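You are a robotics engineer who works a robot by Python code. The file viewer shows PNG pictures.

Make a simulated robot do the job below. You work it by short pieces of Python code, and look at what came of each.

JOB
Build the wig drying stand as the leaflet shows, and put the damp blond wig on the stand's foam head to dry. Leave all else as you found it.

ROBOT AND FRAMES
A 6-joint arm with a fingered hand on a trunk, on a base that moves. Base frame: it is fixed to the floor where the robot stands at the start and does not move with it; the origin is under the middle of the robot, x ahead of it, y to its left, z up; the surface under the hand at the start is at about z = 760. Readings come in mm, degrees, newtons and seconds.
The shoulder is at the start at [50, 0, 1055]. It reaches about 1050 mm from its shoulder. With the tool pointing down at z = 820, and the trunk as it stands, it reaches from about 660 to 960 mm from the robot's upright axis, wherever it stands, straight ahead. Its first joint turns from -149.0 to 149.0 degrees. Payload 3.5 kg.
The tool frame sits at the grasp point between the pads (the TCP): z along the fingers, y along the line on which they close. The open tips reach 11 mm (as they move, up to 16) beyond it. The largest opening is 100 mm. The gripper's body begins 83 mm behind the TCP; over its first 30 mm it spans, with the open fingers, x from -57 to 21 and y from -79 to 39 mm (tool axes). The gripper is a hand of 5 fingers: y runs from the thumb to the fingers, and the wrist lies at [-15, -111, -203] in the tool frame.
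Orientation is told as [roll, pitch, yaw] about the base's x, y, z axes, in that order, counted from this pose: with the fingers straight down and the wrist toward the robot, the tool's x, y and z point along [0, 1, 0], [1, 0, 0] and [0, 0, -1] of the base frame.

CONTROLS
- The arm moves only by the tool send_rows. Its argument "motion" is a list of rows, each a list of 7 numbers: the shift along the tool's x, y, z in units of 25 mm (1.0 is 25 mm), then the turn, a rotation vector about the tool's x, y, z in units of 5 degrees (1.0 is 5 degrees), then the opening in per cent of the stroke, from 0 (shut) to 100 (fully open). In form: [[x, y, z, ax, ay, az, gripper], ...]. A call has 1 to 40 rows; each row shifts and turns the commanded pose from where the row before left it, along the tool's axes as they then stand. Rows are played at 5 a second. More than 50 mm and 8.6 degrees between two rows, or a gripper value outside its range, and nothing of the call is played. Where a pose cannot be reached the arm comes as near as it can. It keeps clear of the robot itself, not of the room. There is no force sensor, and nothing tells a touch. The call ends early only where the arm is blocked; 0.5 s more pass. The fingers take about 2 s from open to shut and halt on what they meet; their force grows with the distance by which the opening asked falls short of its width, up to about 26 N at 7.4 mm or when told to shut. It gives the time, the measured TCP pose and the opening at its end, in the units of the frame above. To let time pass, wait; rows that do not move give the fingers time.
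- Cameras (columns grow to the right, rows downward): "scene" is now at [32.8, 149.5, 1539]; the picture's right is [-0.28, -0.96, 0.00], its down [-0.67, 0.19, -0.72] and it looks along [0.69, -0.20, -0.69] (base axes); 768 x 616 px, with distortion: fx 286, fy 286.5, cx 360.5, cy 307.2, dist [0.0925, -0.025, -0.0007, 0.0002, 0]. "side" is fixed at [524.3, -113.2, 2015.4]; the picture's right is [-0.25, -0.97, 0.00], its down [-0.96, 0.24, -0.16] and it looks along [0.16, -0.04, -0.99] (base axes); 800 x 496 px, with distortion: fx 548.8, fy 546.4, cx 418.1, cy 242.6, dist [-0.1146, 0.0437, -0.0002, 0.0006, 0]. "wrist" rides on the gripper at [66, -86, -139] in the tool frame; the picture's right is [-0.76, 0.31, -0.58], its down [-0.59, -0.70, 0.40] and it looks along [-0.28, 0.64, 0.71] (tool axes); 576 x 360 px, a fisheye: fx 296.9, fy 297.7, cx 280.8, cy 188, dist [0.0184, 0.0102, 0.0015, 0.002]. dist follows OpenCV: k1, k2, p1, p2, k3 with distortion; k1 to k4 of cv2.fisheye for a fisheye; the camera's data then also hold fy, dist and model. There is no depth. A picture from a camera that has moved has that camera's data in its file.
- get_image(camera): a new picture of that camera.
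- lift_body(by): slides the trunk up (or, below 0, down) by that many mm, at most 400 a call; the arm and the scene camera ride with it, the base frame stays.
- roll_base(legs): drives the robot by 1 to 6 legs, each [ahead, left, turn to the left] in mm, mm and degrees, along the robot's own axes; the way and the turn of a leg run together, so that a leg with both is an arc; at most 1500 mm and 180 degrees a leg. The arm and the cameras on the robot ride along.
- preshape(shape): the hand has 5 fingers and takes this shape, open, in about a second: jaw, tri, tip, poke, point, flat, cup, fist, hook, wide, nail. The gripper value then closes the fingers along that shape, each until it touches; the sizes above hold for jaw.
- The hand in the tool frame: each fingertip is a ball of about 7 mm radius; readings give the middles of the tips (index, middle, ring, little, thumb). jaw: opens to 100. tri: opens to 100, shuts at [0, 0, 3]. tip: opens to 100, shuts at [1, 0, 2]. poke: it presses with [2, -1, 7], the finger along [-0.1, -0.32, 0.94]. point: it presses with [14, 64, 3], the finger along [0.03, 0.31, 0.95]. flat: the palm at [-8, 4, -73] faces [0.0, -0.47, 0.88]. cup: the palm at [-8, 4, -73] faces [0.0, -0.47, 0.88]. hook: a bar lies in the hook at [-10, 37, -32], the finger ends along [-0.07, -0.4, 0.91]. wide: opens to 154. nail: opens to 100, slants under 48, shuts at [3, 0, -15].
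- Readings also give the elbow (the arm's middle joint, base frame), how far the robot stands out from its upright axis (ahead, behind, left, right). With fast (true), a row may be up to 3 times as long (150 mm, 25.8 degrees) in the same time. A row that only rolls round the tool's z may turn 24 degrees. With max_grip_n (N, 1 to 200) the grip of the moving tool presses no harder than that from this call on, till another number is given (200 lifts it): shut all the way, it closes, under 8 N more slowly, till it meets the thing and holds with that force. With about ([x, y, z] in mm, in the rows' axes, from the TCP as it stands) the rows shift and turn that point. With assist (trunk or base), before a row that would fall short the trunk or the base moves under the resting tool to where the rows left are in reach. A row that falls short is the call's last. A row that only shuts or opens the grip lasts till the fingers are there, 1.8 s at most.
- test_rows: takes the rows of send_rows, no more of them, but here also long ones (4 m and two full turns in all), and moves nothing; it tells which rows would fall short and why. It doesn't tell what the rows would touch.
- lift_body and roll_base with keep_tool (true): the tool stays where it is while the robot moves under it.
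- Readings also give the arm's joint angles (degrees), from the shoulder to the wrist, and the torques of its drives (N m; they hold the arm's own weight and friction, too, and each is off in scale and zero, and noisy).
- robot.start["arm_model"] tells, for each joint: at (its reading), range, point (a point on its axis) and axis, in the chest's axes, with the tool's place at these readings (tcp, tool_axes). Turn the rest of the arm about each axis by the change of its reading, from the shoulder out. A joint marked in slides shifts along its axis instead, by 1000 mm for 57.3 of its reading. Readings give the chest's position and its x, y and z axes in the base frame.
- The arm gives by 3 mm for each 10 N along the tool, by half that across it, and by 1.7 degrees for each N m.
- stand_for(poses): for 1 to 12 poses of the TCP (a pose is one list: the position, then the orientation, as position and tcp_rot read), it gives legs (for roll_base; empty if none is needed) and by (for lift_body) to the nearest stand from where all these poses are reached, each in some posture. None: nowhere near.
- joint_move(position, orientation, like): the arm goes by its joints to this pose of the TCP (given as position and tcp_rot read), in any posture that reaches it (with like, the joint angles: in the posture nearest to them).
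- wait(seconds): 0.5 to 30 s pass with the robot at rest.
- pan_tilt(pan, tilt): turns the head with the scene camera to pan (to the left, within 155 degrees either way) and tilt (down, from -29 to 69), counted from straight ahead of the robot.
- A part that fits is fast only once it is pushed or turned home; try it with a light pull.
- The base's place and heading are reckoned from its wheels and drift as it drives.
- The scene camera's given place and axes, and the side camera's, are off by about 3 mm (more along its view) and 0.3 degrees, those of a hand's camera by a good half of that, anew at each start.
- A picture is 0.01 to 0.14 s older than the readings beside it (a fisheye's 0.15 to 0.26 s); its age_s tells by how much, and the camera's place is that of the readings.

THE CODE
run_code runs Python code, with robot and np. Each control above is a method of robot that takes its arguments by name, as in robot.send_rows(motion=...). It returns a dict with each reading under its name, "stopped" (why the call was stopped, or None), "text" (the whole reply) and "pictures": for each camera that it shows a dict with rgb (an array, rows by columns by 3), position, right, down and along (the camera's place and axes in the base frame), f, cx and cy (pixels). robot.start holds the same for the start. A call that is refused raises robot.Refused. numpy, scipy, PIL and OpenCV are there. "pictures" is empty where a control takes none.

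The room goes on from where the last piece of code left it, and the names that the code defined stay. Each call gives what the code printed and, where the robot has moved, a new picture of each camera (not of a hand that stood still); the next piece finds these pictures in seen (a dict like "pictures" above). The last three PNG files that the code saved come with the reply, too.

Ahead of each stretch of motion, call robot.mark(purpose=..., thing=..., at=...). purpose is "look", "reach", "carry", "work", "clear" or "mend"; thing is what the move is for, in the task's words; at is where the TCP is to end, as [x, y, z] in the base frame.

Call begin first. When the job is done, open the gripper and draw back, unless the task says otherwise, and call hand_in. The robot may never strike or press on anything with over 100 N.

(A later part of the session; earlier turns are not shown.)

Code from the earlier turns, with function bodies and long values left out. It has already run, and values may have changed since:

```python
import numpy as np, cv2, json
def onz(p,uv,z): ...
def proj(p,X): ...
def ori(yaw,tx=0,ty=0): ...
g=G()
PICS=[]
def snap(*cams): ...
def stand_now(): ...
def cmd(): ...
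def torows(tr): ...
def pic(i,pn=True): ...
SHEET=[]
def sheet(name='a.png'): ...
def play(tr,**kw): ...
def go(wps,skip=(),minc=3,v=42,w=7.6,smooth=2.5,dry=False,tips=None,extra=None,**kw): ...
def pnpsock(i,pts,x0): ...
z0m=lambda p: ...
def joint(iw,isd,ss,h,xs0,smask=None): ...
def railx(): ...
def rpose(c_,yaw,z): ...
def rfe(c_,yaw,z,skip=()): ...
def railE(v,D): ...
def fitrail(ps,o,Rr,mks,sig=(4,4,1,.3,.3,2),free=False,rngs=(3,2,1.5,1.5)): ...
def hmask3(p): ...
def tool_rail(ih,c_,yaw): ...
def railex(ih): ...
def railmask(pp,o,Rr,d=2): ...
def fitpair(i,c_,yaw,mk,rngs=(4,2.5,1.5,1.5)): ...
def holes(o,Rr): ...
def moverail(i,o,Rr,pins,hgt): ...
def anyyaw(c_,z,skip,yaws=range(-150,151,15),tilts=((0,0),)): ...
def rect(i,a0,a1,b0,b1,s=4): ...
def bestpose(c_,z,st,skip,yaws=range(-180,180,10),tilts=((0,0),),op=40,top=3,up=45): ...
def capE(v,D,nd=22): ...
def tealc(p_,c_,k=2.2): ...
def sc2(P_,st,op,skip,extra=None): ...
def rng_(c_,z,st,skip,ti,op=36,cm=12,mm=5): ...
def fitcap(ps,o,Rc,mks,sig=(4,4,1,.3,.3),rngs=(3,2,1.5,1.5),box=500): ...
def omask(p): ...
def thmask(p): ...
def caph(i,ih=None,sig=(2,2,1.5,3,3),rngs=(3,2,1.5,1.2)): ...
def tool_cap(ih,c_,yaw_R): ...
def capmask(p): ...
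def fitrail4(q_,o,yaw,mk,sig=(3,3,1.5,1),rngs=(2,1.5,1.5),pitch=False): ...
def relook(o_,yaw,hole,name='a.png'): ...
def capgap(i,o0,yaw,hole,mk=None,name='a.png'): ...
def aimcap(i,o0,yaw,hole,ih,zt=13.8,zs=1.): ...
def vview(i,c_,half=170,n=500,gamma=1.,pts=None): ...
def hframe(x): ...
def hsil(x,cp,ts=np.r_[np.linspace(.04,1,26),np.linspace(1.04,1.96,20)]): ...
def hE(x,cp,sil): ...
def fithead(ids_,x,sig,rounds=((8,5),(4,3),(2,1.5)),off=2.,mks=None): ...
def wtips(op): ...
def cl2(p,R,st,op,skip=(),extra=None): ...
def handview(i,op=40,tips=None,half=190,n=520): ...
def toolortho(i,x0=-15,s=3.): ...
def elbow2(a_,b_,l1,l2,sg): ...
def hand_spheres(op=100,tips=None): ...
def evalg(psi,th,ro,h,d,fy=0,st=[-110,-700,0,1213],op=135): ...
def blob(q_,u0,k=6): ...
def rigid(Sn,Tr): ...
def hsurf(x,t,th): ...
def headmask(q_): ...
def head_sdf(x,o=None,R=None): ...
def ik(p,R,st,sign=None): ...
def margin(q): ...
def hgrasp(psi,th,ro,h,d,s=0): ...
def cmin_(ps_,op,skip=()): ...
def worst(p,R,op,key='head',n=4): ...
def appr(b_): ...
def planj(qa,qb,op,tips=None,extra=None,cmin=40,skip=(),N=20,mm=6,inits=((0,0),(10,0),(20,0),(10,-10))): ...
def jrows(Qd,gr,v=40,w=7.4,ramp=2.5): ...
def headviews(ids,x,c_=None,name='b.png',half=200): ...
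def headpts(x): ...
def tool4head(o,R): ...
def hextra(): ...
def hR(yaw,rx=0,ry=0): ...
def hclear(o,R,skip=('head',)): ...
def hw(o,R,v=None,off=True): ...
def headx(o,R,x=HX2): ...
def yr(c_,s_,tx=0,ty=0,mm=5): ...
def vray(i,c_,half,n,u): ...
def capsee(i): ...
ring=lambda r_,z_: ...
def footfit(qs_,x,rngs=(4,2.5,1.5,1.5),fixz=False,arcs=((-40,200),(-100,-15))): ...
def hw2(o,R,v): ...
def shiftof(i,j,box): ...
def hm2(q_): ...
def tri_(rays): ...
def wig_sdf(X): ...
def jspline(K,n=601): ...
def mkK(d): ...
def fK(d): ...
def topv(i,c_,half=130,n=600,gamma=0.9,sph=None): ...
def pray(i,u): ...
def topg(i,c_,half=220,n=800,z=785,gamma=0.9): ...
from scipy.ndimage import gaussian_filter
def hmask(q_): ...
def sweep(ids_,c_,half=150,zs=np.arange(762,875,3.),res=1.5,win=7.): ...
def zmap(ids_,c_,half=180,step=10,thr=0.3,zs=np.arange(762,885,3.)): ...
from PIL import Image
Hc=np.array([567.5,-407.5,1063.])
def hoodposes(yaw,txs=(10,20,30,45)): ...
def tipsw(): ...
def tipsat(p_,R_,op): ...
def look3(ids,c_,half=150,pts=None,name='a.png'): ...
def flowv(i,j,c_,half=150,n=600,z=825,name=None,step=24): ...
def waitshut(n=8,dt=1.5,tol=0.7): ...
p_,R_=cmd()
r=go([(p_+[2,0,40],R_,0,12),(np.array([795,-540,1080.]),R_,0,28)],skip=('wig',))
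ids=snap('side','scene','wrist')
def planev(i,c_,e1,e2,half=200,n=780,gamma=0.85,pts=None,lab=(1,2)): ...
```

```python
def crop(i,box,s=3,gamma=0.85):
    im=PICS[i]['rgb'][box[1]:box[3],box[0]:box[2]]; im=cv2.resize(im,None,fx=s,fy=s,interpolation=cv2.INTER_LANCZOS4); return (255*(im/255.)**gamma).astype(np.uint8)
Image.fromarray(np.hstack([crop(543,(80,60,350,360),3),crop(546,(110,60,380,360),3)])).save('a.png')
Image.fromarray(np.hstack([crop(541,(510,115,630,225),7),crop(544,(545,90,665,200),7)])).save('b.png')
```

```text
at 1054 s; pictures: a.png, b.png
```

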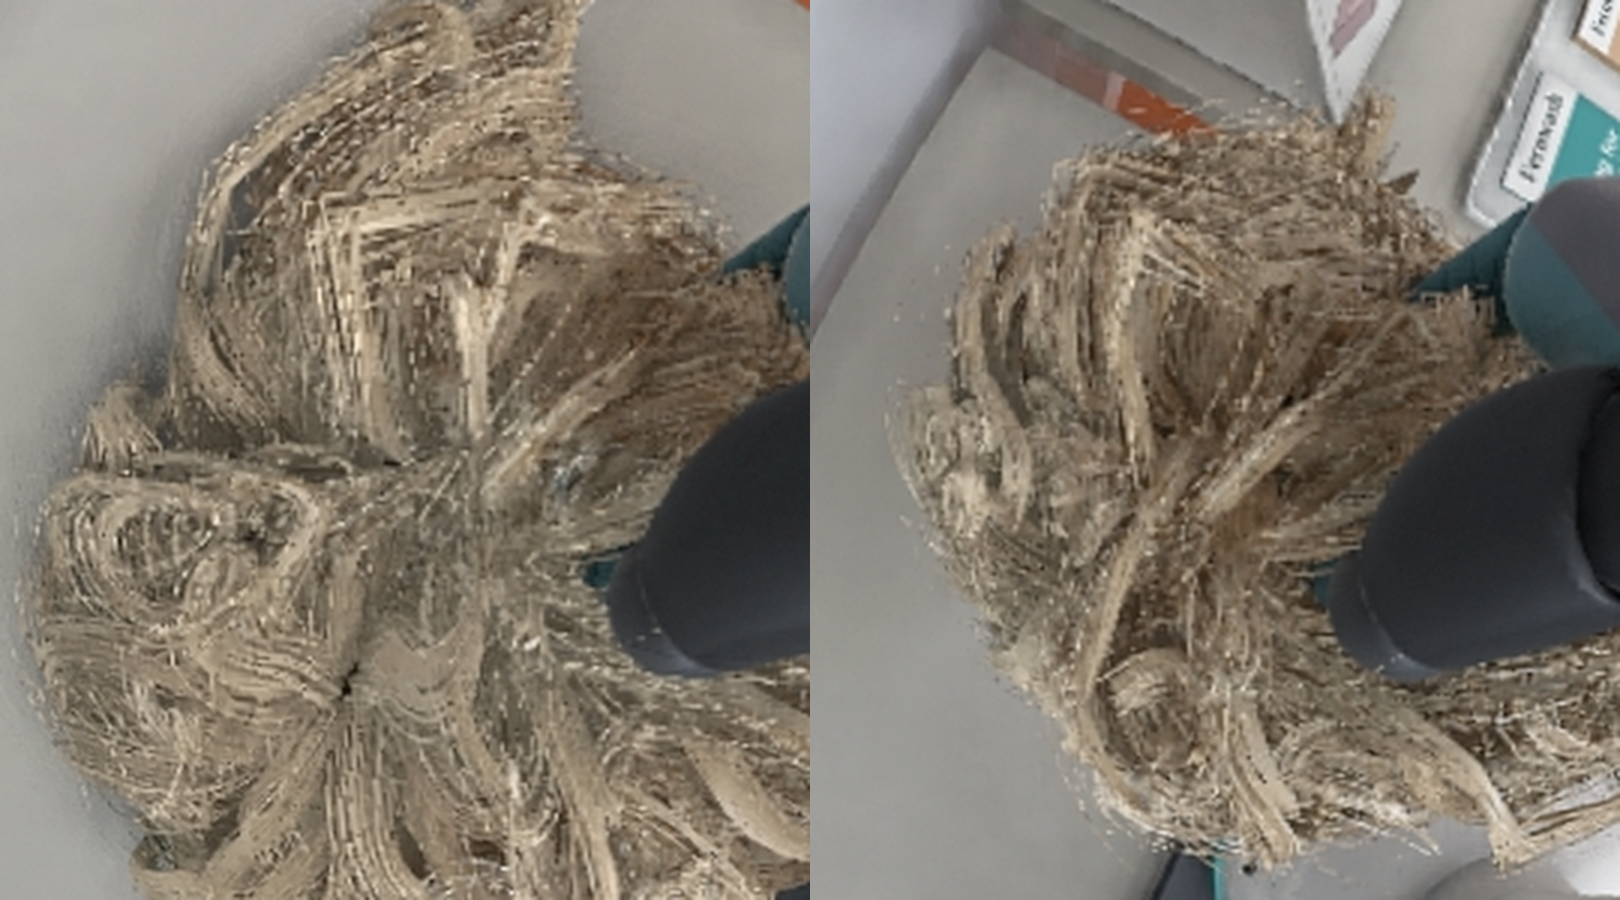

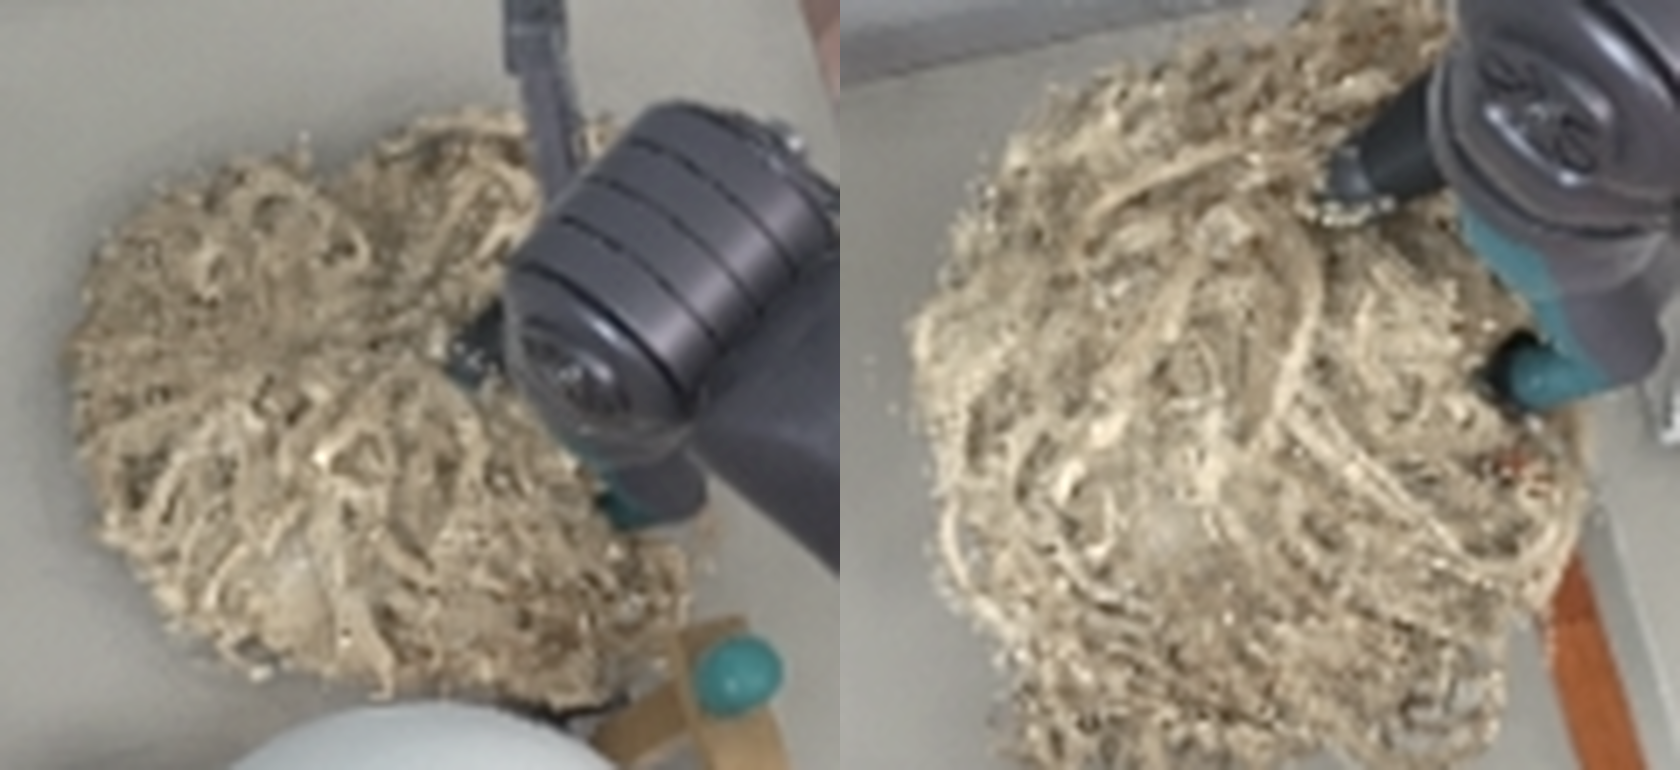

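```python
st=stand_now()
def pol(az,r_,z): return np.array([Hc[0]+r_*np.cos(np.radians(az)),Hc[1]+r_*np.sin(np.radians(az)),z])
for az,r_,z,yaw in ((-40,235,1220,-90),(-70,215,1240,-80),(-100,205,1240,-65),(-130,200,1240,-50),(-160,195,1230,-38),(-180,190,1215,-30),(-195,175,1200,-28),(-195,100,1200,-28),(-195,0,1180,-28),(-20,60,1160,-28),(-20,95,1120,-28)):
    out=[]
    for tx,ty in ((27,4),(15,0),(10,8),(0,0),(40,0)):
        q_=ik(pol(az,r_,z),ori(yaw,tx,ty),st)[0]; out.append(round(margin(q_),1))
    print(az,r_,z,yaw,pol(az,r_,z).round(0),[float(o) for o in out],ik(pol(az,r_,z),ori(yaw,15,0),st)[0].round(0))
```

```text
-40 235 1220 -90 [ 748. -559. 1220.] [4.7, -2.9, 0.2, -8.4, 7.9] [ -32.  107.    0.   18.  -21. -118.  115.]
-70 215 1240 -80 [ 641. -610. 1240.] [1.5, -4.3, -0.3, -7.6, 2.6] [ -33.  112.    0.   11.  -23. -119.  104.]
-100 205 1240 -65 [ 532. -609. 1240.] [-0.5, -4.6, 0.1, -6.1, -1.3] [ -40.  116.    0.    6.  -25. -120.   94.]
-130 200 1240 -50 [ 439. -561. 1240.] [-1.8, -5.1, -0.2, -5.7, -3.3] [ -52.  118.    0.    4.  -25. -120.   90.]
-160 195 1230 -38 [ 384. -474. 1230.] [1.0, -2.3, 2.7, -3.0, -0.8] [ -62.  115.    0.    5.  -25. -117.   90.]
-180 190 1215 -30 [ 378. -408. 1215.] [5.2, 2.3, 7.8, 2.2, 2.6] [ -66.  112.    0.    7.  -24. -113.   87.]
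-195 175 1200 -28 [ 398. -362. 1200.] [8.4, 5.7, 11.5, 5.7, 5.4] [ -66.  109.    0.   10.  -23. -109.   86.]
-195 100 1200 -28 [ 471. -382. 1200.] [10.2, 8.6, 15.0, 10.0, 5.9] [ -59.  109.    0.   11.  -23. -106.   80.]
-195 0 1180 -28 [ 568. -408. 1180.] [14.2, 13.9, 21.0, 16.8, 8.2] [ -50.  106.    0.   12.  -22. -101.   74.]
-20 60 1160 -28 [ 624. -428. 1160.] [17.0, 17.5, 25.0, 21.3, 10.1] [-46. 104.   0.  13. -21. -97.  70.]
-20 95 1120 -28 [ 657. -440. 1120.] [20.7, 21.6, 29.4, 25.7, 13.3] [-43. 101.   0.  13. -21. -93.  69.]
at 1054 s; pictures: none, as the robot has not moved
```

```python
cs=np.array(pic(544)['position']); cc=np.array(pic(545)['position'])
def rr(c0,P_): d=np.array(P_,float)-c0; return (c0,d/np.linalg.norm(d))
def tri2(r1,r2):
    A_=np.c_[r1[1],-r2[1]]; t=np.linalg.lstsq(A_,r2[0]-r1[0],rcond=None)[0]; a_,b_=r1[0]+t[0]*r1[1],r2[0]+t[1]*r2[1]; return ((a_+b_)/2).round(0),round(np.linalg.norm(a_-b_),1)
for sp in ((652,-493),(665,-458),(660,-550),(690,-450),(680,-480)):
    print(sp,[tri2(rr(cs,(*sp,1030)),rr(cc,(780,*cp_))) for cp_ in ((-495,725),(-520,790),(-545,815))])
# visual hull from side + scene
def wigmask(i):
    im=PICS[i]['rgb'].astype(float); im=cv2.GaussianBlur(im,(0,0),0.8); return ((im[...,0]-im[...,2])/(im.sum(2)+1)>0.055)&((im[...,0]-im[...,1])/(im.sum(2)+1)<0.09)
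Image.fromarray(np.hstack([cv2.resize((wigmask(i)*255).astype(np.uint8),(600,400)) for i in (544,545,546)])).save('a.png')
```

```text
(652, -493) [(array([ 666., -543.,  890.]), np.float64(11.1)), (array([ 675., -547.,  913.]), np.float64(21.2)), (array([ 682., -556.,  912.]), np.float64(43.3))]
(665, -458) [(array([ 694., -526.,  842.]), np.float64(4.2)), (array([ 702., -530.,  868.]), np.float64(37.9)), (array([ 709., -540.,  869.]), np.float64(61.3))]
(660, -550) [(array([ 651., -568.,  942.]), np.float64(55.8)), (array([ 661., -572.,  960.]), np.float64(24.5)), (array([ 669., -581.,  957.]), np.float64(3.8))]
(690, -450) [(array([ 723., -522.,  811.]), np.float64(10.8)), (array([ 732., -526.,  838.]), np.float64(24.5)), (array([ 740., -536.,  837.]), np.float64(48.7))]
(680, -480) [(array([ 699., -537.,  854.]), np.float64(24.6)), (array([ 708., -541.,  877.]), np.float64(9.4)), (array([ 716., -551.,  876.]), np.float64(32.4))]
at 1054 s; pictures: a.png
```

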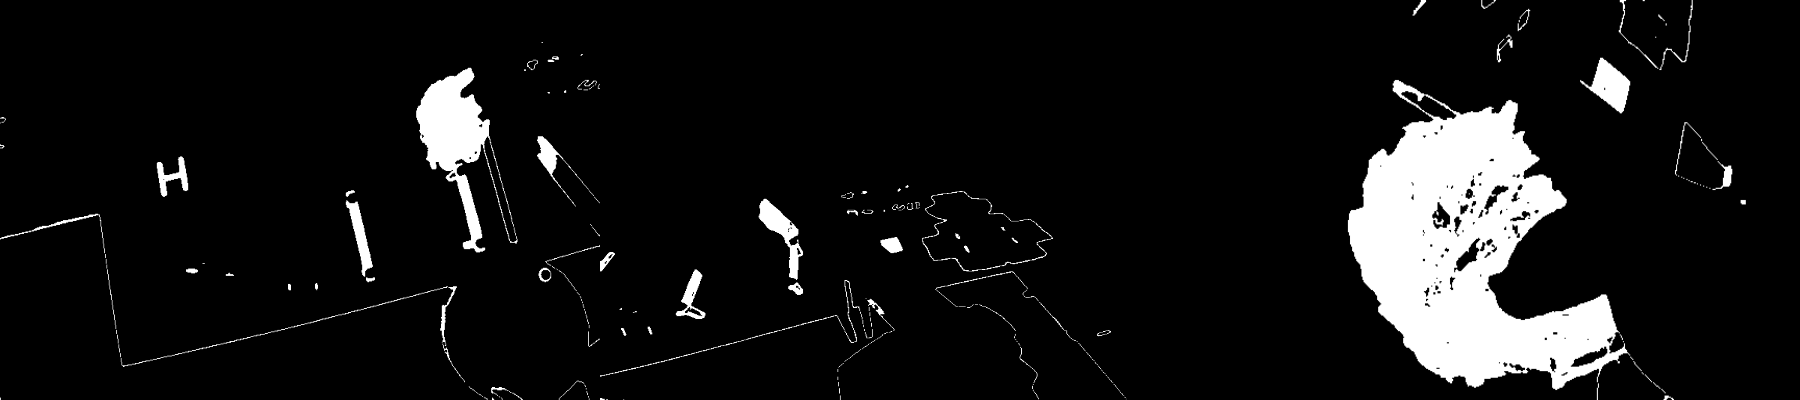

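```python
W_=[(np.array([785,-547,1160.]),ori(-96,27,6),0,30),(pol(-42,232,1222),ori(-88,26,9),0,30),(pol(-70,208,1234),ori(-78,22,13),0,30),(pol(-100,200,1234),ori(-65,18,14),0,30),(pol(-130,198,1234),ori(-52,15,14),0,30),(pol(-160,195,1226),ori(-40,15,12),0,28),(pol(-180,188,1214),ori(-32,15,10),0,22),(pol(-193,176,1204),ori(-28,15,8),0,16)]
tr=go(W_,skip=('wig',),dry=True,smooth=3.5)
print(robot.test_rows(motion=torows(tr[:40]))['text'][:300])
```

```text
rows 30 margin 4.2 jump 4 qmin [ -66.   98.    0.    2.  -26. -111.   91.] qmax [ -29.  118.    0.   17.  -10. -101.  128.] {'head': 63}
every row is in reach
fingertips at the last pose, as now bent (base frame): [[431.0, -393.0, 1192.0], [393.0, -392.0, 1200.0], [399.0, -413.0, 1197.0], [396.0, -430.0, 1205.0], [414.0, -383.0, 1208.0]]
at 1058 s; pictures: scene, wrist, side
```

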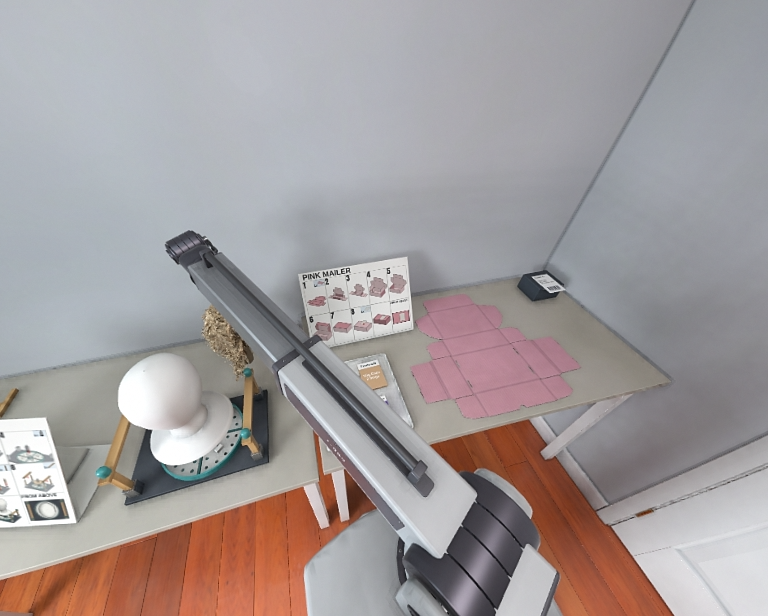

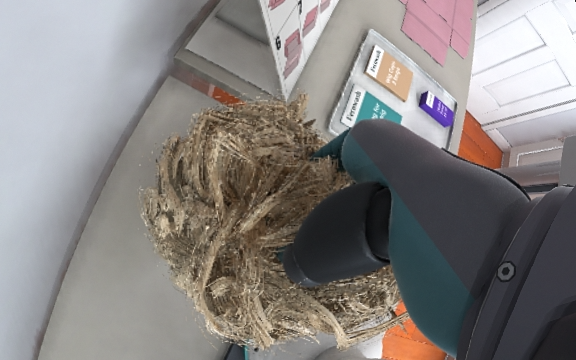

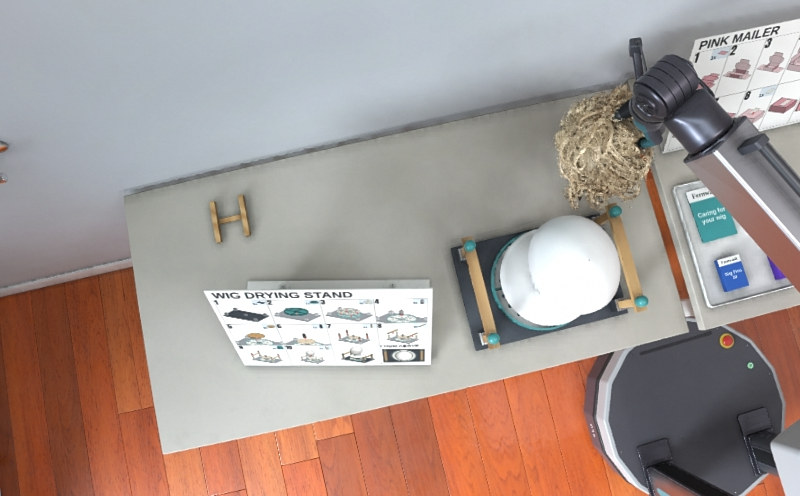

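```python
robot.mark(purpose='carry',thing='wig',at=[655,-435,1120])
r=play(tr); print(r['fingertips'])
ids=snap('side','scene','wrist'); print(tipsw().round(0)); look3(ids,(470,-390,1100),220,tipsw())
```

```text
t 1066.4 at [ 394.4 -371.6 1204.7] err [-1.6 -3.7  0.7] rerr [ 0.08 -0.27  0.15] w 9.5 F [-0.2  0.2 -2.3] t6 -0.03
[[4.4, 35.5, 4.6], [-11.1, -5.6, 1.4], [-27.2, 12.3, 0.6], [-42.6, 14.9, -11.0], [10.6, 13.1, -6.9]]
pics {'side': 547, 'scene': 548, 'wrist': 549}
[[ 426. -383. 1192.]
 [ 384. -378. 1203.]
 [ 391. -400. 1197.]
 [ 388. -418. 1206.]
 [ 412. -370. 1209.]]
at 1067 s; pictures: scene, wrist, side, a.png, b.png
```

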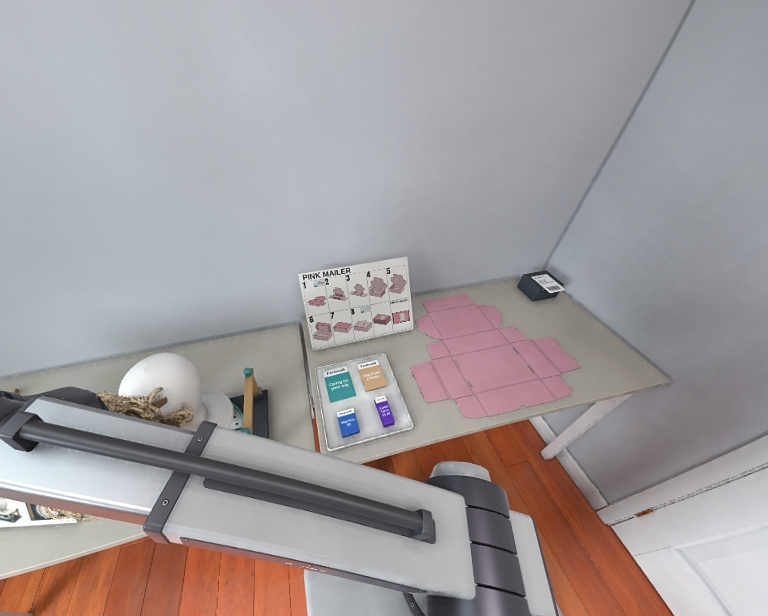

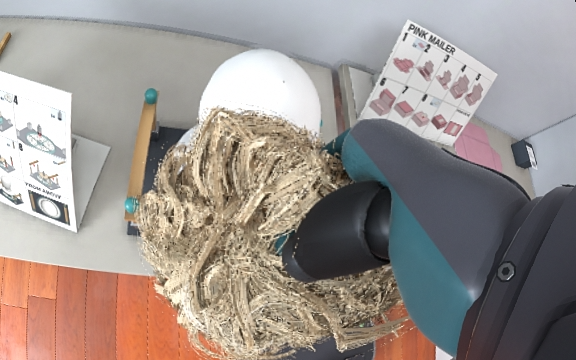

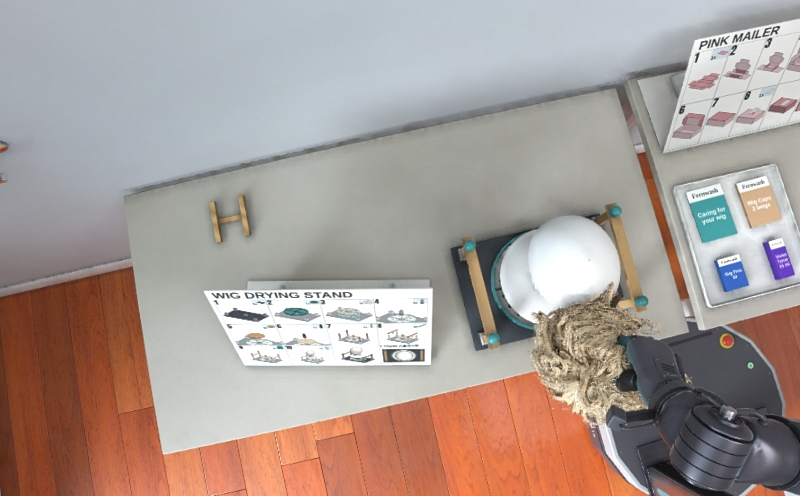

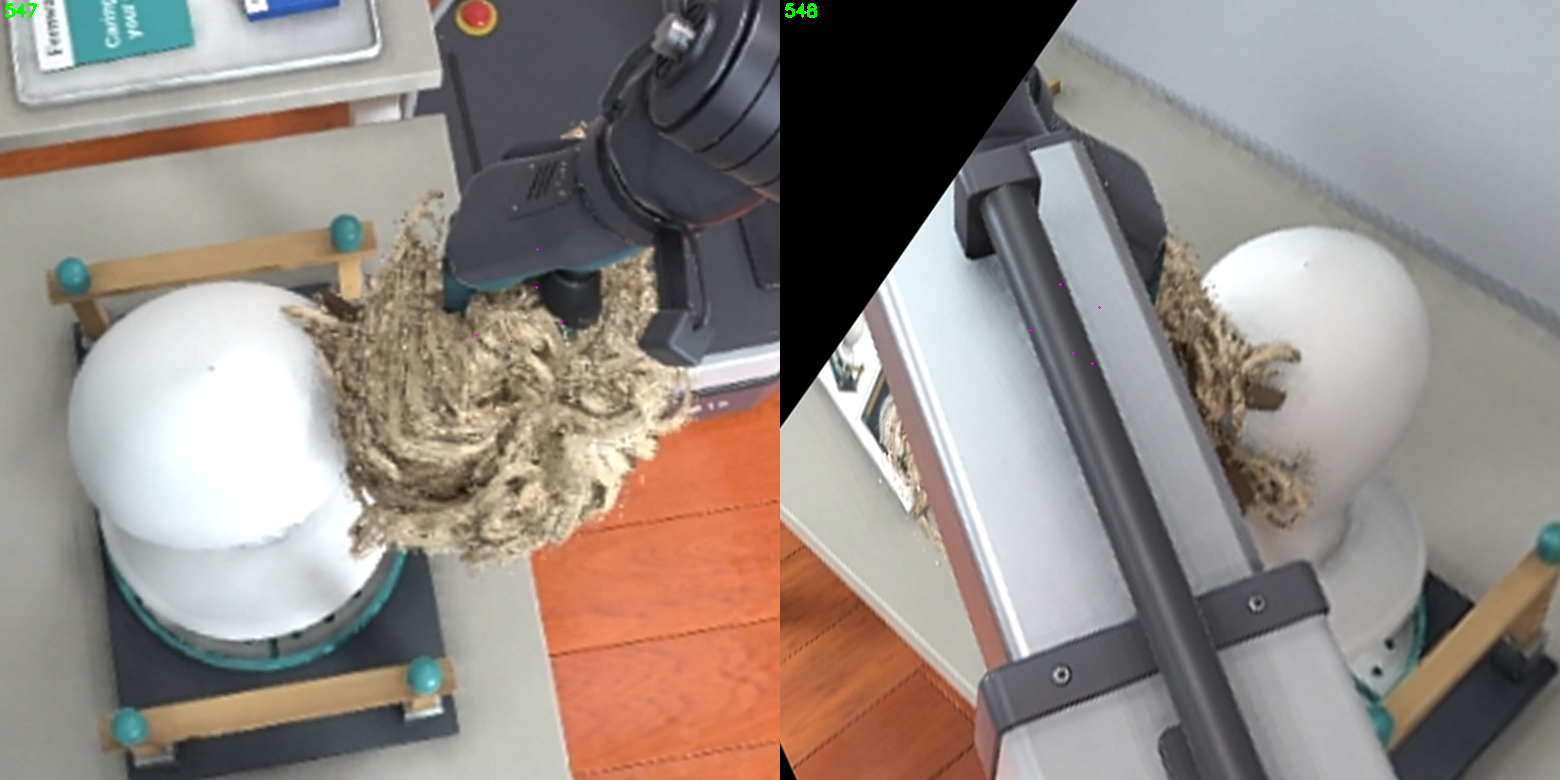

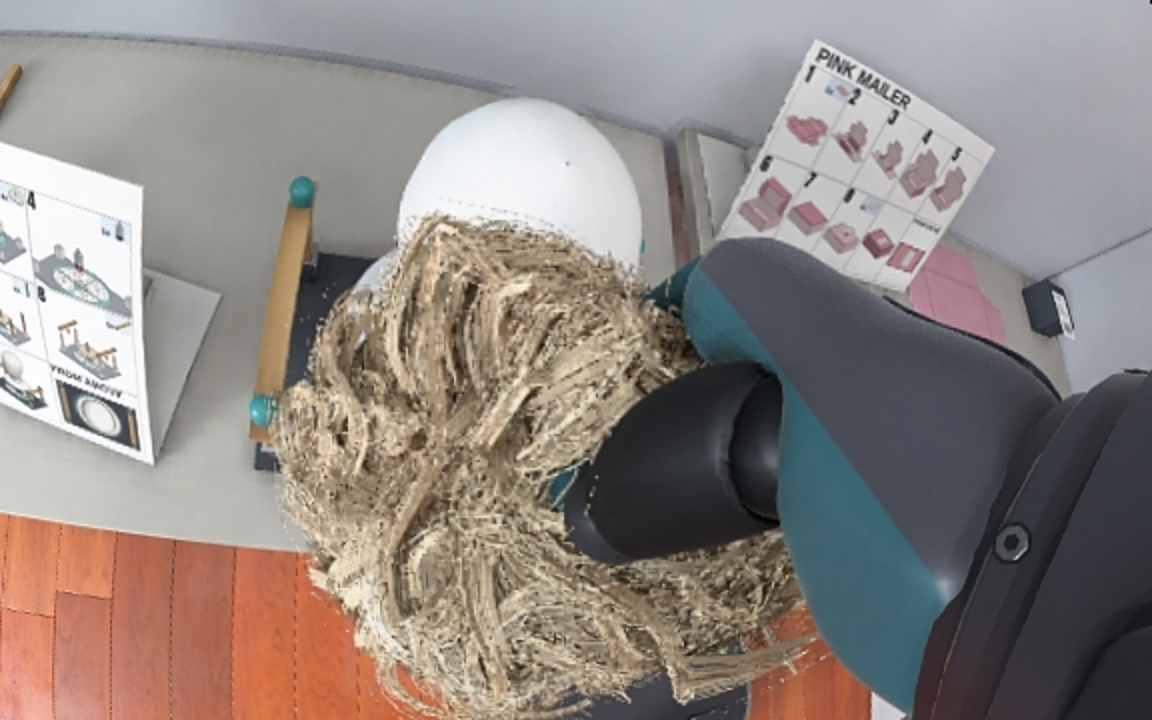

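```python
ids=snap('side','scene','wrist')
SHEET.clear(); SHEET.append(topg(ids['side'],(440,-400),220,780,z=1160)); SHEET.append(vview(ids['scene'],(470,-400,1130),130,780,gamma=0.8)); sheet('a.png')
Image.fromarray(crop(ids['side'],(520,270,720,440),6)).save('b.png')
Image.fromarray(crop(ids['wrist'],(120,40,420,360),3)).save('c.png')
```

```text
pics {'side': 550, 'scene': 551, 'wrist': 552}
at 1067 s; pictures: a.png, b.png, c.png
```

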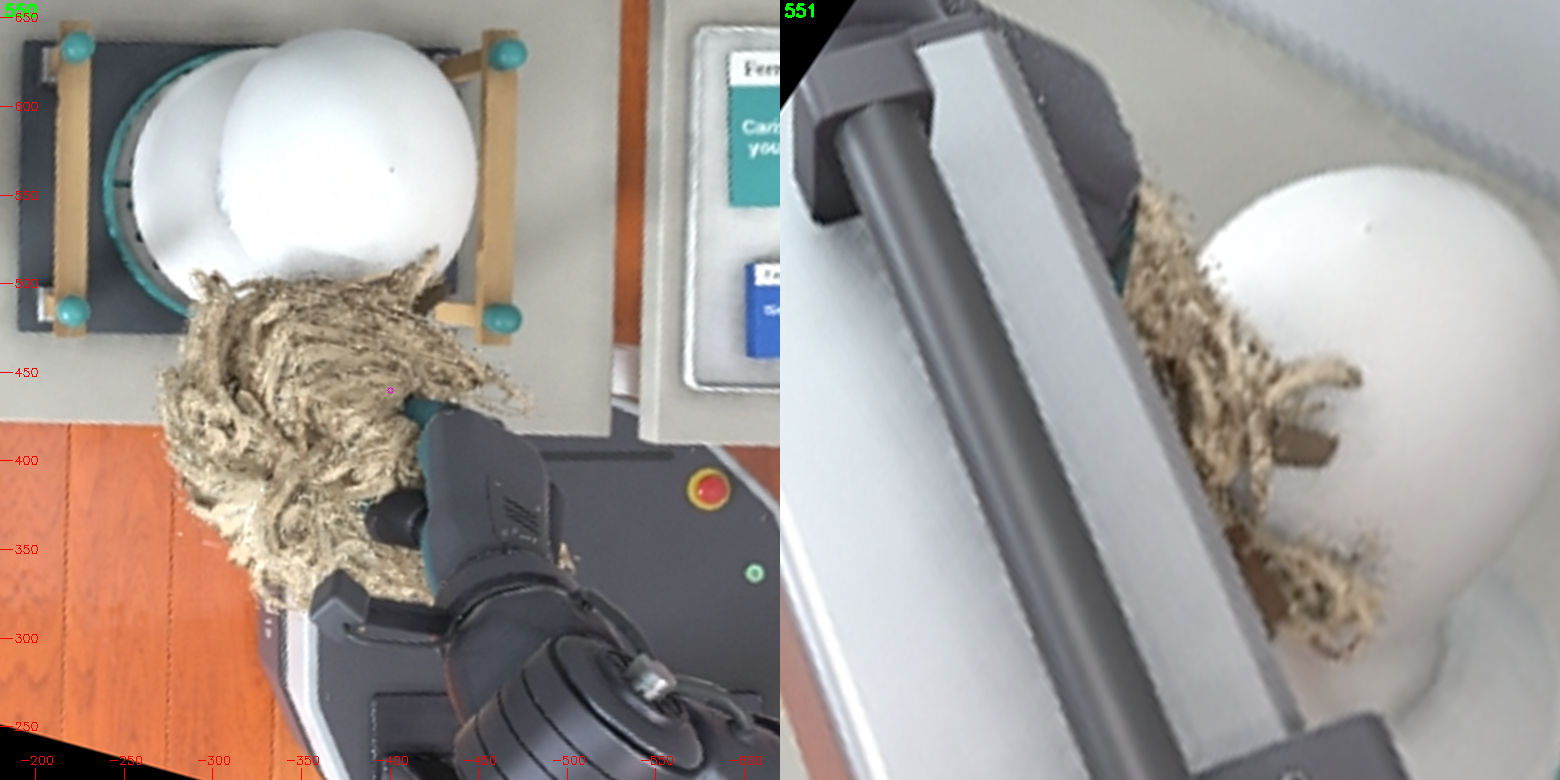

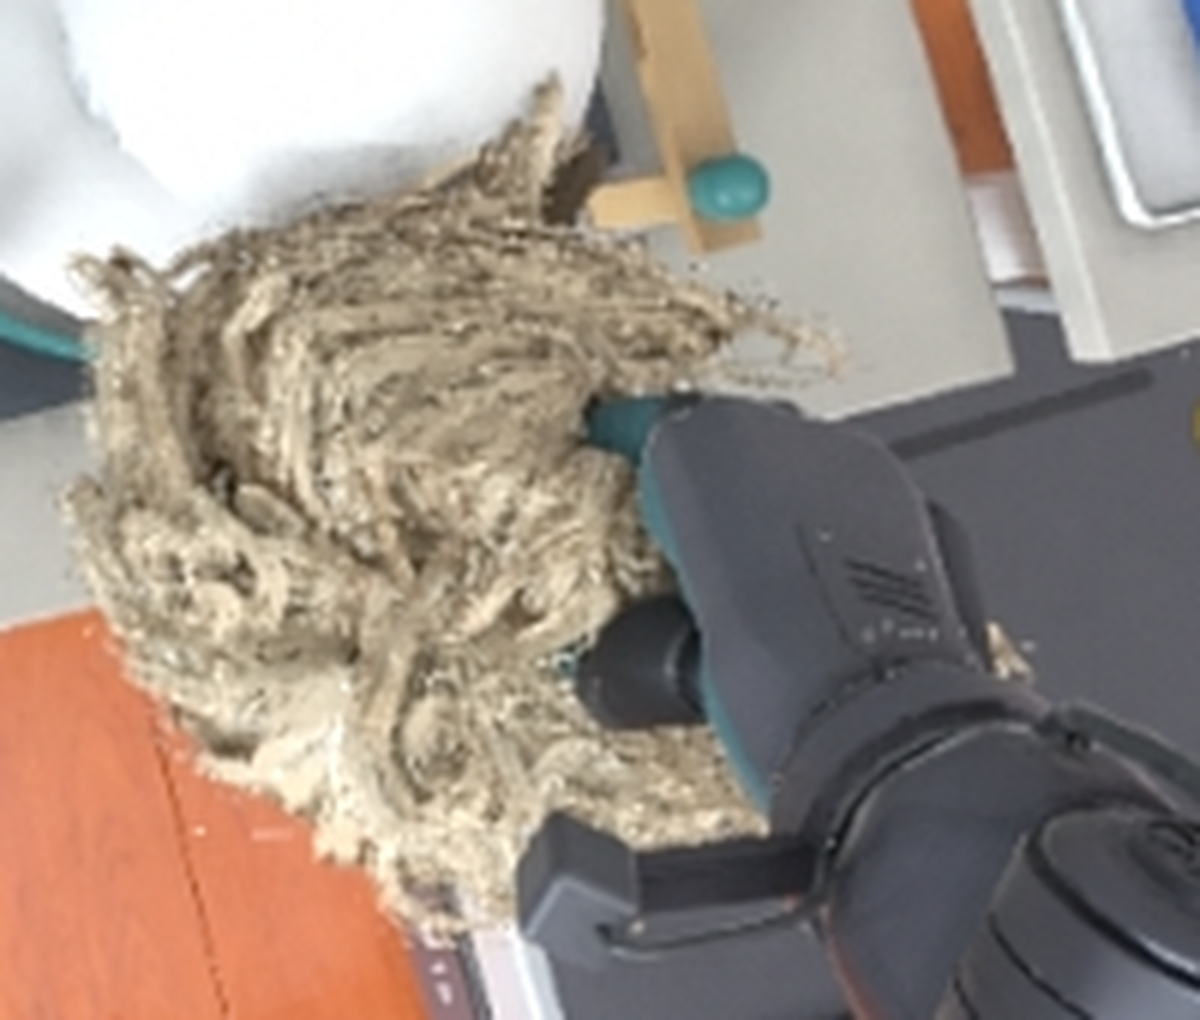

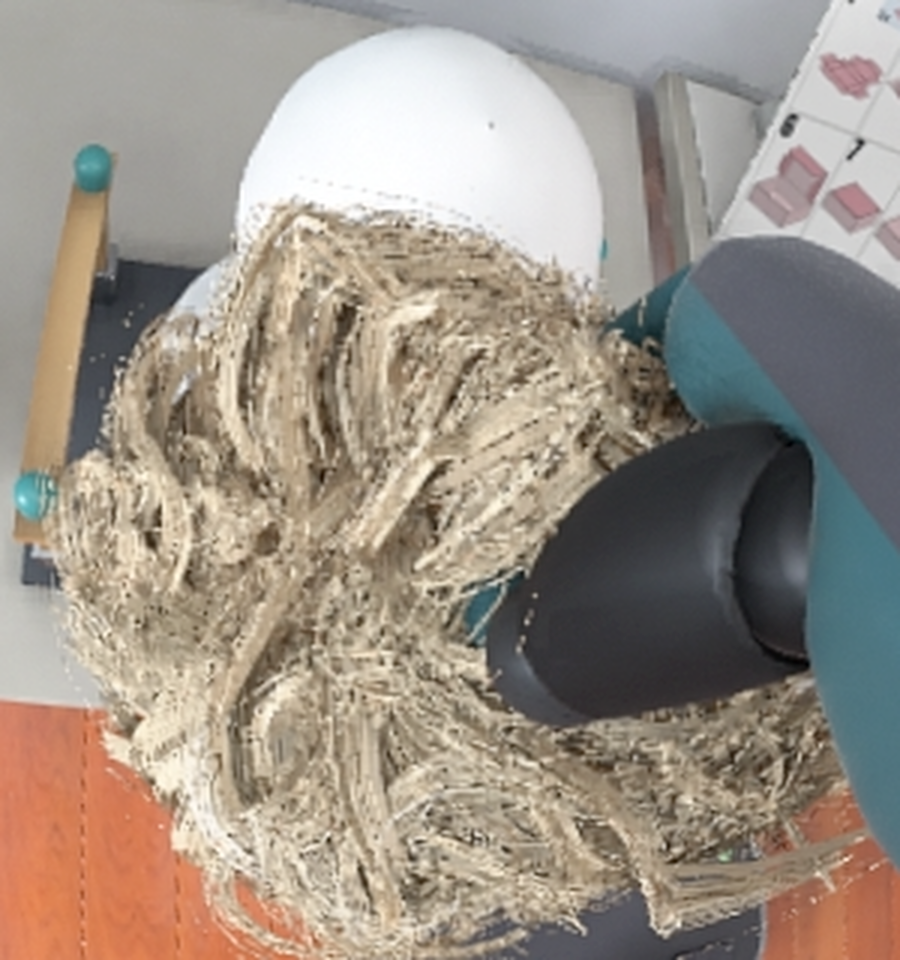

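```python
def sweep2(ids_,c_,half,zs,res=1.5,win=7.):
    n=int(2*half/res); t=np.linspace(half,-half,n); Xg,Yg=np.meshgrid(t,t,indexing='ij'); qs=[pic(i) for i in ids_]; G=[]
    for q_ in qs:
        d=np.linalg.norm(np.array(q_['position'])-[c_[0],c_[1],np.mean(zs)]); s=max(0.3,1.1/(d/q_['f'])); gr=q_['rgb'].astype(np.float32).mean(2); G.append((gaussian_filter(gr,s)-gaussian_filter(gr,s*5+1),hmask(q_)))
    S=[]
    for z in zs:
        P=np.stack([c_[0]+Xg,c_[1]+Yg,0*Xg+z],-1).reshape(-1,3); W=[]
        for q_,(gr,m) in zip(qs,G):
            u=proj(q_,P).reshape(n,n,2).astype(np.float32); W.append((cv2.remap(gr,u[...,0],u[...,1],cv2.INTER_LINEAR),cv2.remap(m,u[...,0],u[...,1],cv2.INTER_LINEAR)))
        m=W[0][1]*W[1][1]; A,B=W[0][0]*m,W[1][0]*m; f=lambda v:gaussian_filter(v,win/res)
        S.append(f(A*B)/np.sqrt((f(A*A)+3)*(f(B*B)+3))*f(m))
    S=gaussian_filter(np.array(S),(0.8,1,1)); return zs[S.argmax(0)],S.max(0),t
def zmap2(ids_,c_,half,zs,step=8,thr=0.3):
    Z,Cf,t=sweep2(ids_,c_,half,zs); k=np.arange(4,len(t),step); print('      '+' '.join('%4d'%(c_[1]+t[j]) for j in k))
    for i in k: print('%5d '%(c_[0]+t[i])+' '.join('%4d'%Z[i,j] if Cf[i,j]>thr else '   .' for j in k))
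    return Z,Cf,t
_=zmap2((550,552),(410,-380),130,np.arange(1040,1250,3.))
def pray2(i,u,z=1000):
    q_=pic(i); cp=np.array(q_['position']); X=np.ravel(onz(q_,np.array(u,float),z)); d=X-cp; return cp,d/np.linalg.norm(d)
cv_=(470,-400,1130)
print('A',tri_([pray2(552,(220,112)),pray2(550,(561.7,320))]))
for nm,us in (('tipC',(660,331)),('tipC2',(640,326)),('tipD',(611.7,283)),('ribbon',(617,296)),('left',(535,315))):
    print(nm,[ (lambda X:(X[0].round(0).tolist(),X[1][0]))(tri_([pray2(550,us),vray(551,cv_,130,780,(u_-780,v_))])) for u_,v_ in ((1360,375),(1335,445),(1345,650),(1380,560),(1275,615))])
```

```text
-256 -268 -280 -292 -304 -316 -328 -340 -352 -364 -376 -389 -401 -413 -425 -437 -449 -461 -473 -485 -497 -510
  533    .    .    .    .    .    .    .    .    .    .    .    .    .    .    .    .    .    .    .    .    .    .
  521    .    .    .    .    .    .    .    .    .    .    .    .    .    .    .    .    .    .    .    .    .    .
  509    .    .    .    .    .    .    .    .    .    .    .    .    .    .    .    . 1061 1058    .    .    . 1040
  497    .    .    .    .    .    .    .    . 1163 1163 1166 1163 1145 1088    . 1064 1061    .    .    .    . 1040
  485    .    .    .    .    .    .    . 1106 1106 1160 1163    .    . 1157 1148 1142    . 1106 1103    .    .    .
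  473    .    .    .    . 1112    . 1142 1139    .    . 1166    . 1094 1091    .    . 1115 1109    . 1040    .    .
  461    .    .    . 1208 1109 1130 1139 1139    .    .    .    .    . 1091    .    .    .    .    .    .    .    .
  449    .    .    .    . 1154 1145 1199    . 1223    .    .    .    . 1196    .    .    .    .    .    .    .    .
  437    .    .    . 1139 1154 1160 1196 1220 1220    .    .    . 1040 1046    .    .    .    .    .    .    .    .
  425    .    .    . 1142 1154 1163 1181 1205    .    .    . 1109 1109    .    .    .    .    .    .    .    .    .
  413    .    .    . 1094 1157 1160 1172    . 1247    .    . 1127    .    .    .    .    .    .    .    .    .    .
  400    .    .    . 1103 1154 1157    . 1040 1247 1241    . 1127    .    .    .    .    .    .    .    .    .    .
  388    .    .    . 1109 1130 1148 1199 1199 1040    .    . 1130 1121    .    .    .    .    .    .    .    .    .
  376    .    .    .    . 1127 1133 1196 1196 1238    .    . 1079    .    .    .    .    .    .    .    .    .    .
  364    .    .    .    . 1127 1133 1193 1196 1214 1223    .    .    .    .    .    .    .    .    .    .    .    .
  352    .    .    .    .    . 1133 1193 1193 1202 1205 1202    .    .    .    .    .    .    .    .    .    .    .
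  340    .    .    .    .    .    . 1151 1184    .    . 1208 1199 1187    .    .    .    .    .    .    .    .    .
  328    .    .    .    .    .    .    . 1070    .    .    . 1184 1172 1154 1136    .    .    .    .    .    .    .
  316    .    .    .    .    .    .    .    .    .    .    .    .    . 1130 1115 1097    .    .    .    .    .    .
  304    .    .    .    .    .    .    .    .    .    .    .    .    .    .    . 1070 1049    .    .    .    .    .
  292    .    .    .    .    .    .    .    .    .    .    .    .    .    .    .    .    .    .    .    .    .    .
  280    .    .    .    .    .    .    .    .    .    .    .    .    .    .    .    .    .    .    .    .    .    .
A (array([ 486.16, -331.15, 1185.89]), [5.7, 5.7])
tipC [([445.0, -474.0, 1203.0], 18.4), ([439.0, -478.0, 1183.0], 12.7), ([428.0, -503.0, 1117.0], 7.4), ([436.0, -497.0, 1146.0], 15.6), ([422.0, -490.0, 1132.0], 1.8)]
tipC2 [([460.0, -458.0, 1180.0], 22.0), ([454.0, -463.0, 1157.0], 16.1), ([444.0, -487.0, 1086.0], 10.8), ([453.0, -481.0, 1117.0], 19.3), ([438.0, -474.0, 1102.0], 1.1)]
tipD [([520.0, -440.0, 1126.0], 1.3), ([515.0, -444.0, 1101.0], 5.8), ([508.0, -469.0, 1017.0], 13.7), ([516.0, -463.0, 1052.0], 3.4), ([500.0, -455.0, 1039.0], 24.0)]
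ribbon [([504.0, -443.0, 1138.0], 9.0), ([498.0, -447.0, 1114.0], 2.3), ([490.0, -472.0, 1033.0], 4.7), ([499.0, -466.0, 1067.0], 5.1), ([483.0, -458.0, 1053.0], 15.0)]
left [([538.0, -360.0, 1047.0], 56.5), ([534.0, -362.0, 1012.0], 50.1), ([529.0, -382.0, 903.0], 47.0), ([536.0, -379.0, 954.0], 56.3), ([521.0, -367.0, 923.0], 33.5)]
at 1067 s; pictures: none, as the robot has not moved
```

```python
def handtop(i,p_,yaw,dz=-35,half=170,n=780):
    e2=np.array([np.cos(np.radians(yaw)),np.sin(np.radians(yaw)),0]); e1=np.array([e2[1],-e2[0],0])
    im=planev(i,np.array(p_)+[0,0,dz],e1,e2,half,n,gamma=1.1,lab=(None,2)); cv2.drawMarker(im,(n//2,n//2),(255,0,255),0,14,1); return im
SHEET.clear(); SHEET.append(handtop(544,(795,-541,1080),-98)); SHEET.append(handtop(550,(394,-372,1205),-28)); SHEET.append(handtop(541,(786,-542,811),-98,dz=20)); SHEET.append(handtop(552,(394,-372,1205),-28,dz=-25)); sheet('a.png')
```

```text
at 1067 s; pictures: a.png
```

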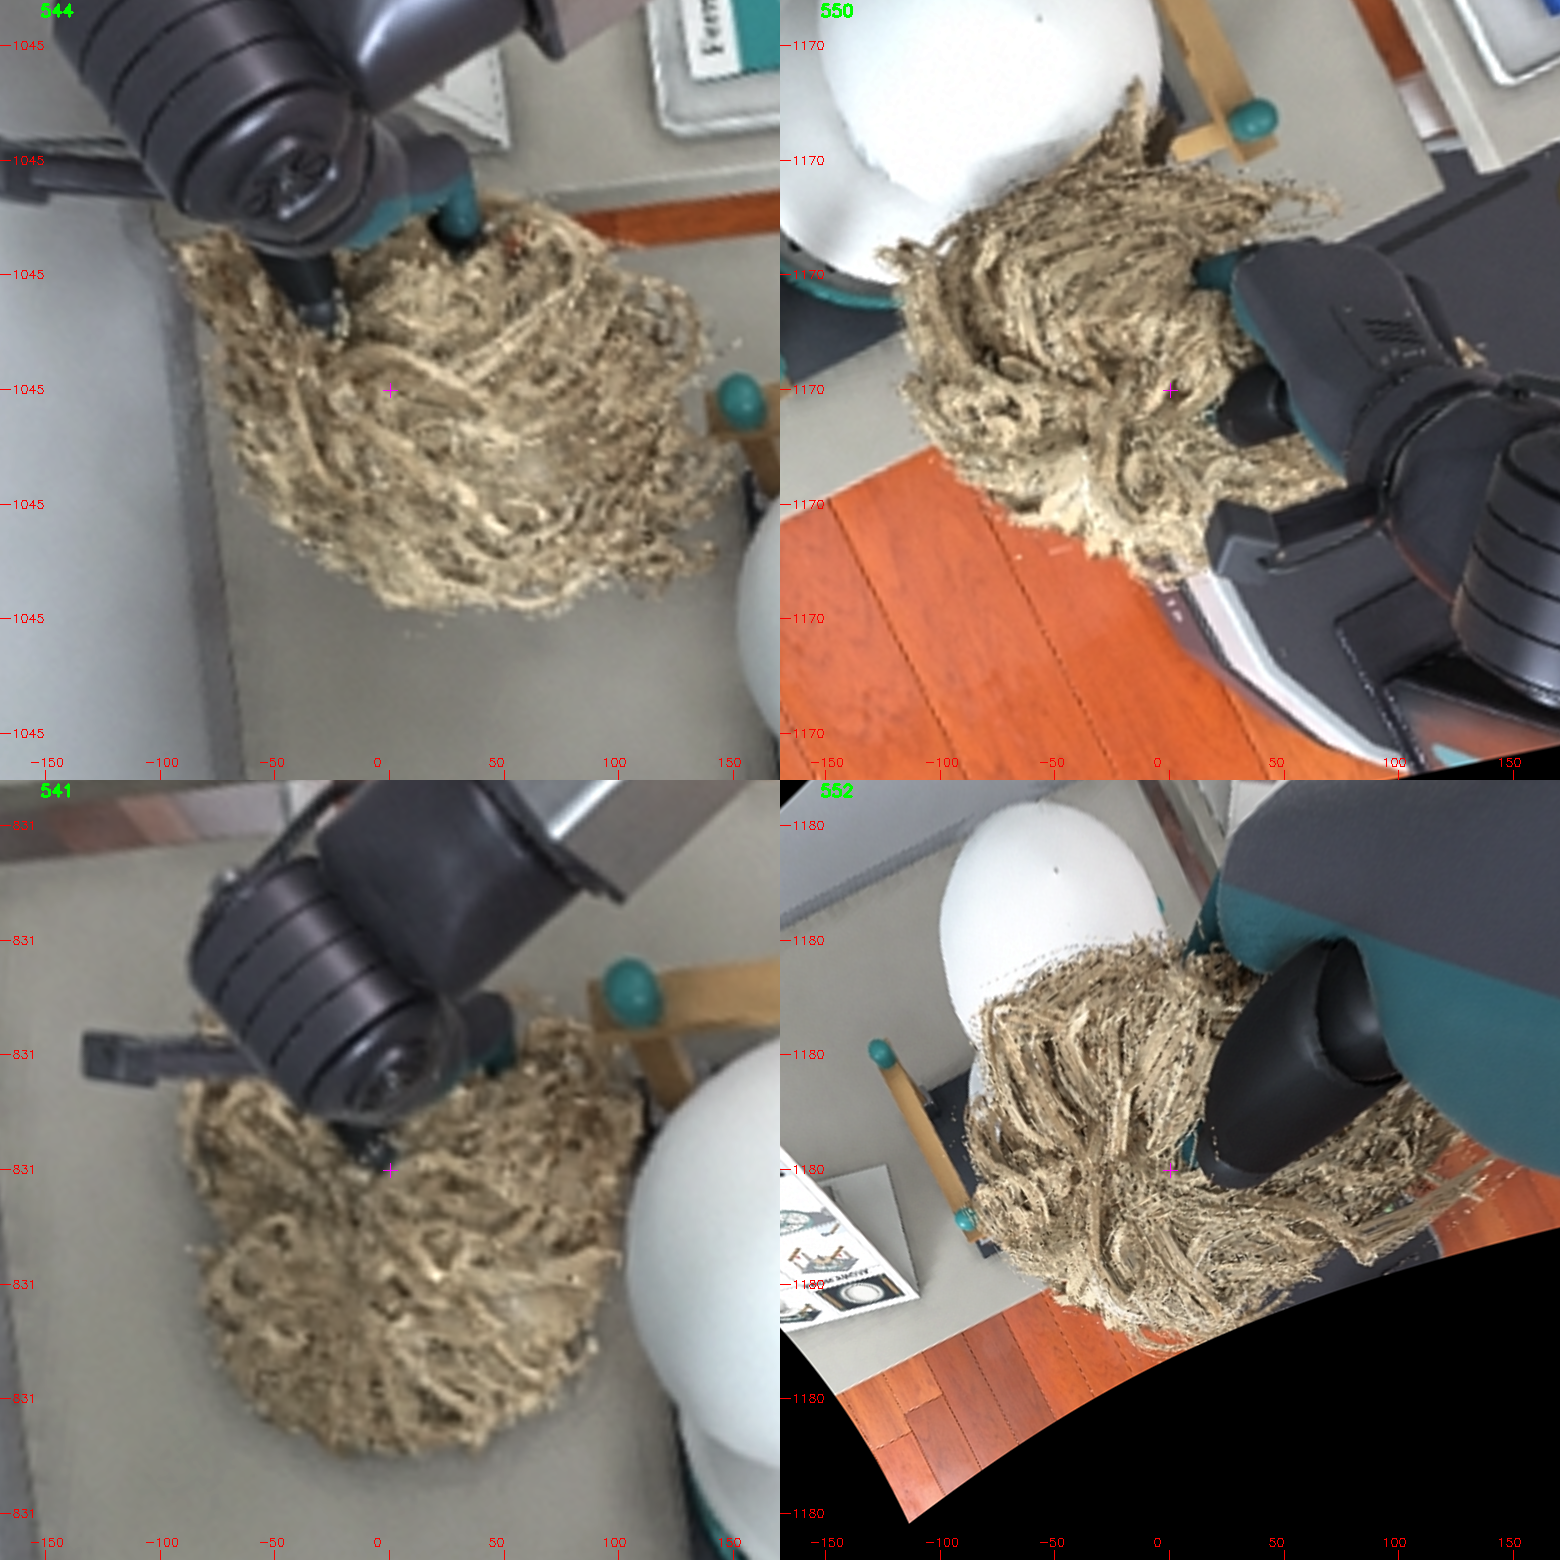

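```python
for az,r_,z in ((167,220,1225),(167,175,1200),(167,100,1190),(167,0,1175),(-13,45,1160),(-13,80,1130)):
    out=[]
    for tx,ty in ((15,8),(5,0),(5,8),(0,-10),(-5,0),(15,-15),(25,-20)):
        q_=ik(pol(az,r_,z),ori(35,tx,ty),st)[0]; out.append(round(margin(q_),1))
    print(az,r_,z,pol(az,r_,z).round(0),[float(o) for o in out],ik(pol(az,r_,z),ori(35,5,0),st)[0].round(0))
```

```text
167 220 1225 [ 353. -358. 1225.] [24.2, 24.7, 24.5, 25.9, 18.6, 15.7, 7.2] [-68. 113.   0.   5. -17. -86.  31.]
167 175 1200 [ 397. -368. 1200.] [27.2, 27.4, 24.8, 28.4, 17.6, 19.4, 10.7] [-63. 111.   0.   5. -15. -82.  27.]
167 100 1190 [ 470. -385. 1190.] [29.0, 29.1, 29.1, 29.9, 22.7, 23.1, 14.1] [-56. 109.   0.   6. -11. -79.  21.]
167 0 1175 [ 568. -408. 1175.] [31.6, 31.6, 31.9, 32.3, 32.5, 27.8, 18.6] [-47. 106.   0.   8.  -7. -75.  12.]
-13 45 1160 [ 611. -418. 1160.] [33.3, 33.5, 33.8, 34.1, 34.5, 30.4, 21.2] [-43. 104.   0.   9.  -5. -73.   9.]
-13 80 1130 [ 645. -425. 1130.] [35.9, 36.5, 36.8, 37.1, 37.6, 33.8, 24.4] [-40. 101.   0.  10.  -4. -70.   6.]
at 1067 s; pictures: none, as the robot has not moved
```

```python
W_=[(np.array([368,-366,1224.]),ori(-8,15,8),0,14),(np.array([366,-361,1224.]),ori(35,14,6),0,14)]
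r=go(W_,skip=('wig',),w=6); print(r['fingertips'])
ids=snap('side','scene','wrist'); print(tipsw().round(0))
SHEET.clear(); SHEET.append(topg(ids['side'],(450,-390),220,780,z=1170)); SHEET.append(vview(ids['scene'],(450,-390,1100),200,780,gamma=0.8)); sheet('a.png')
Image.fromarray(PICS[ids['wrist']]['rgb']).resize((1152,720),Image.BICUBIC).save('b.png')
```

```text
rows 15 margin 11.3 jump 6 qmin [ -67.  110.    0.    6.  -23. -104.   30.] qmax [-63. 113.   0.   8.  -7. -90.  90.] {'head': 63}
t 1070.4 at [ 364.9 -364.4 1224.2] err [-1.1 -3.4  0.2] rerr [ 0.17 -0.25  0.2 ] w 9.3 F [-0.1  0.4 -3.6] t6 0.03
[[4.4, 35.5, 4.6], [-10.0, -7.0, -0.3], [-27.2, 12.3, 0.6], [-42.6, 14.9, -11.0], [12.1, 15.4, -7.5]]
pics {'side': 553, 'scene': 554, 'wrist': 555}
[[ 390. -341. 1212.]
 [ 365. -377. 1225.]
 [ 390. -380. 1218.]
 [ 403. -391. 1227.]
 [ 372. -345. 1229.]]
at 1072 s; pictures: scene, wrist, side, a.png, b.png
```

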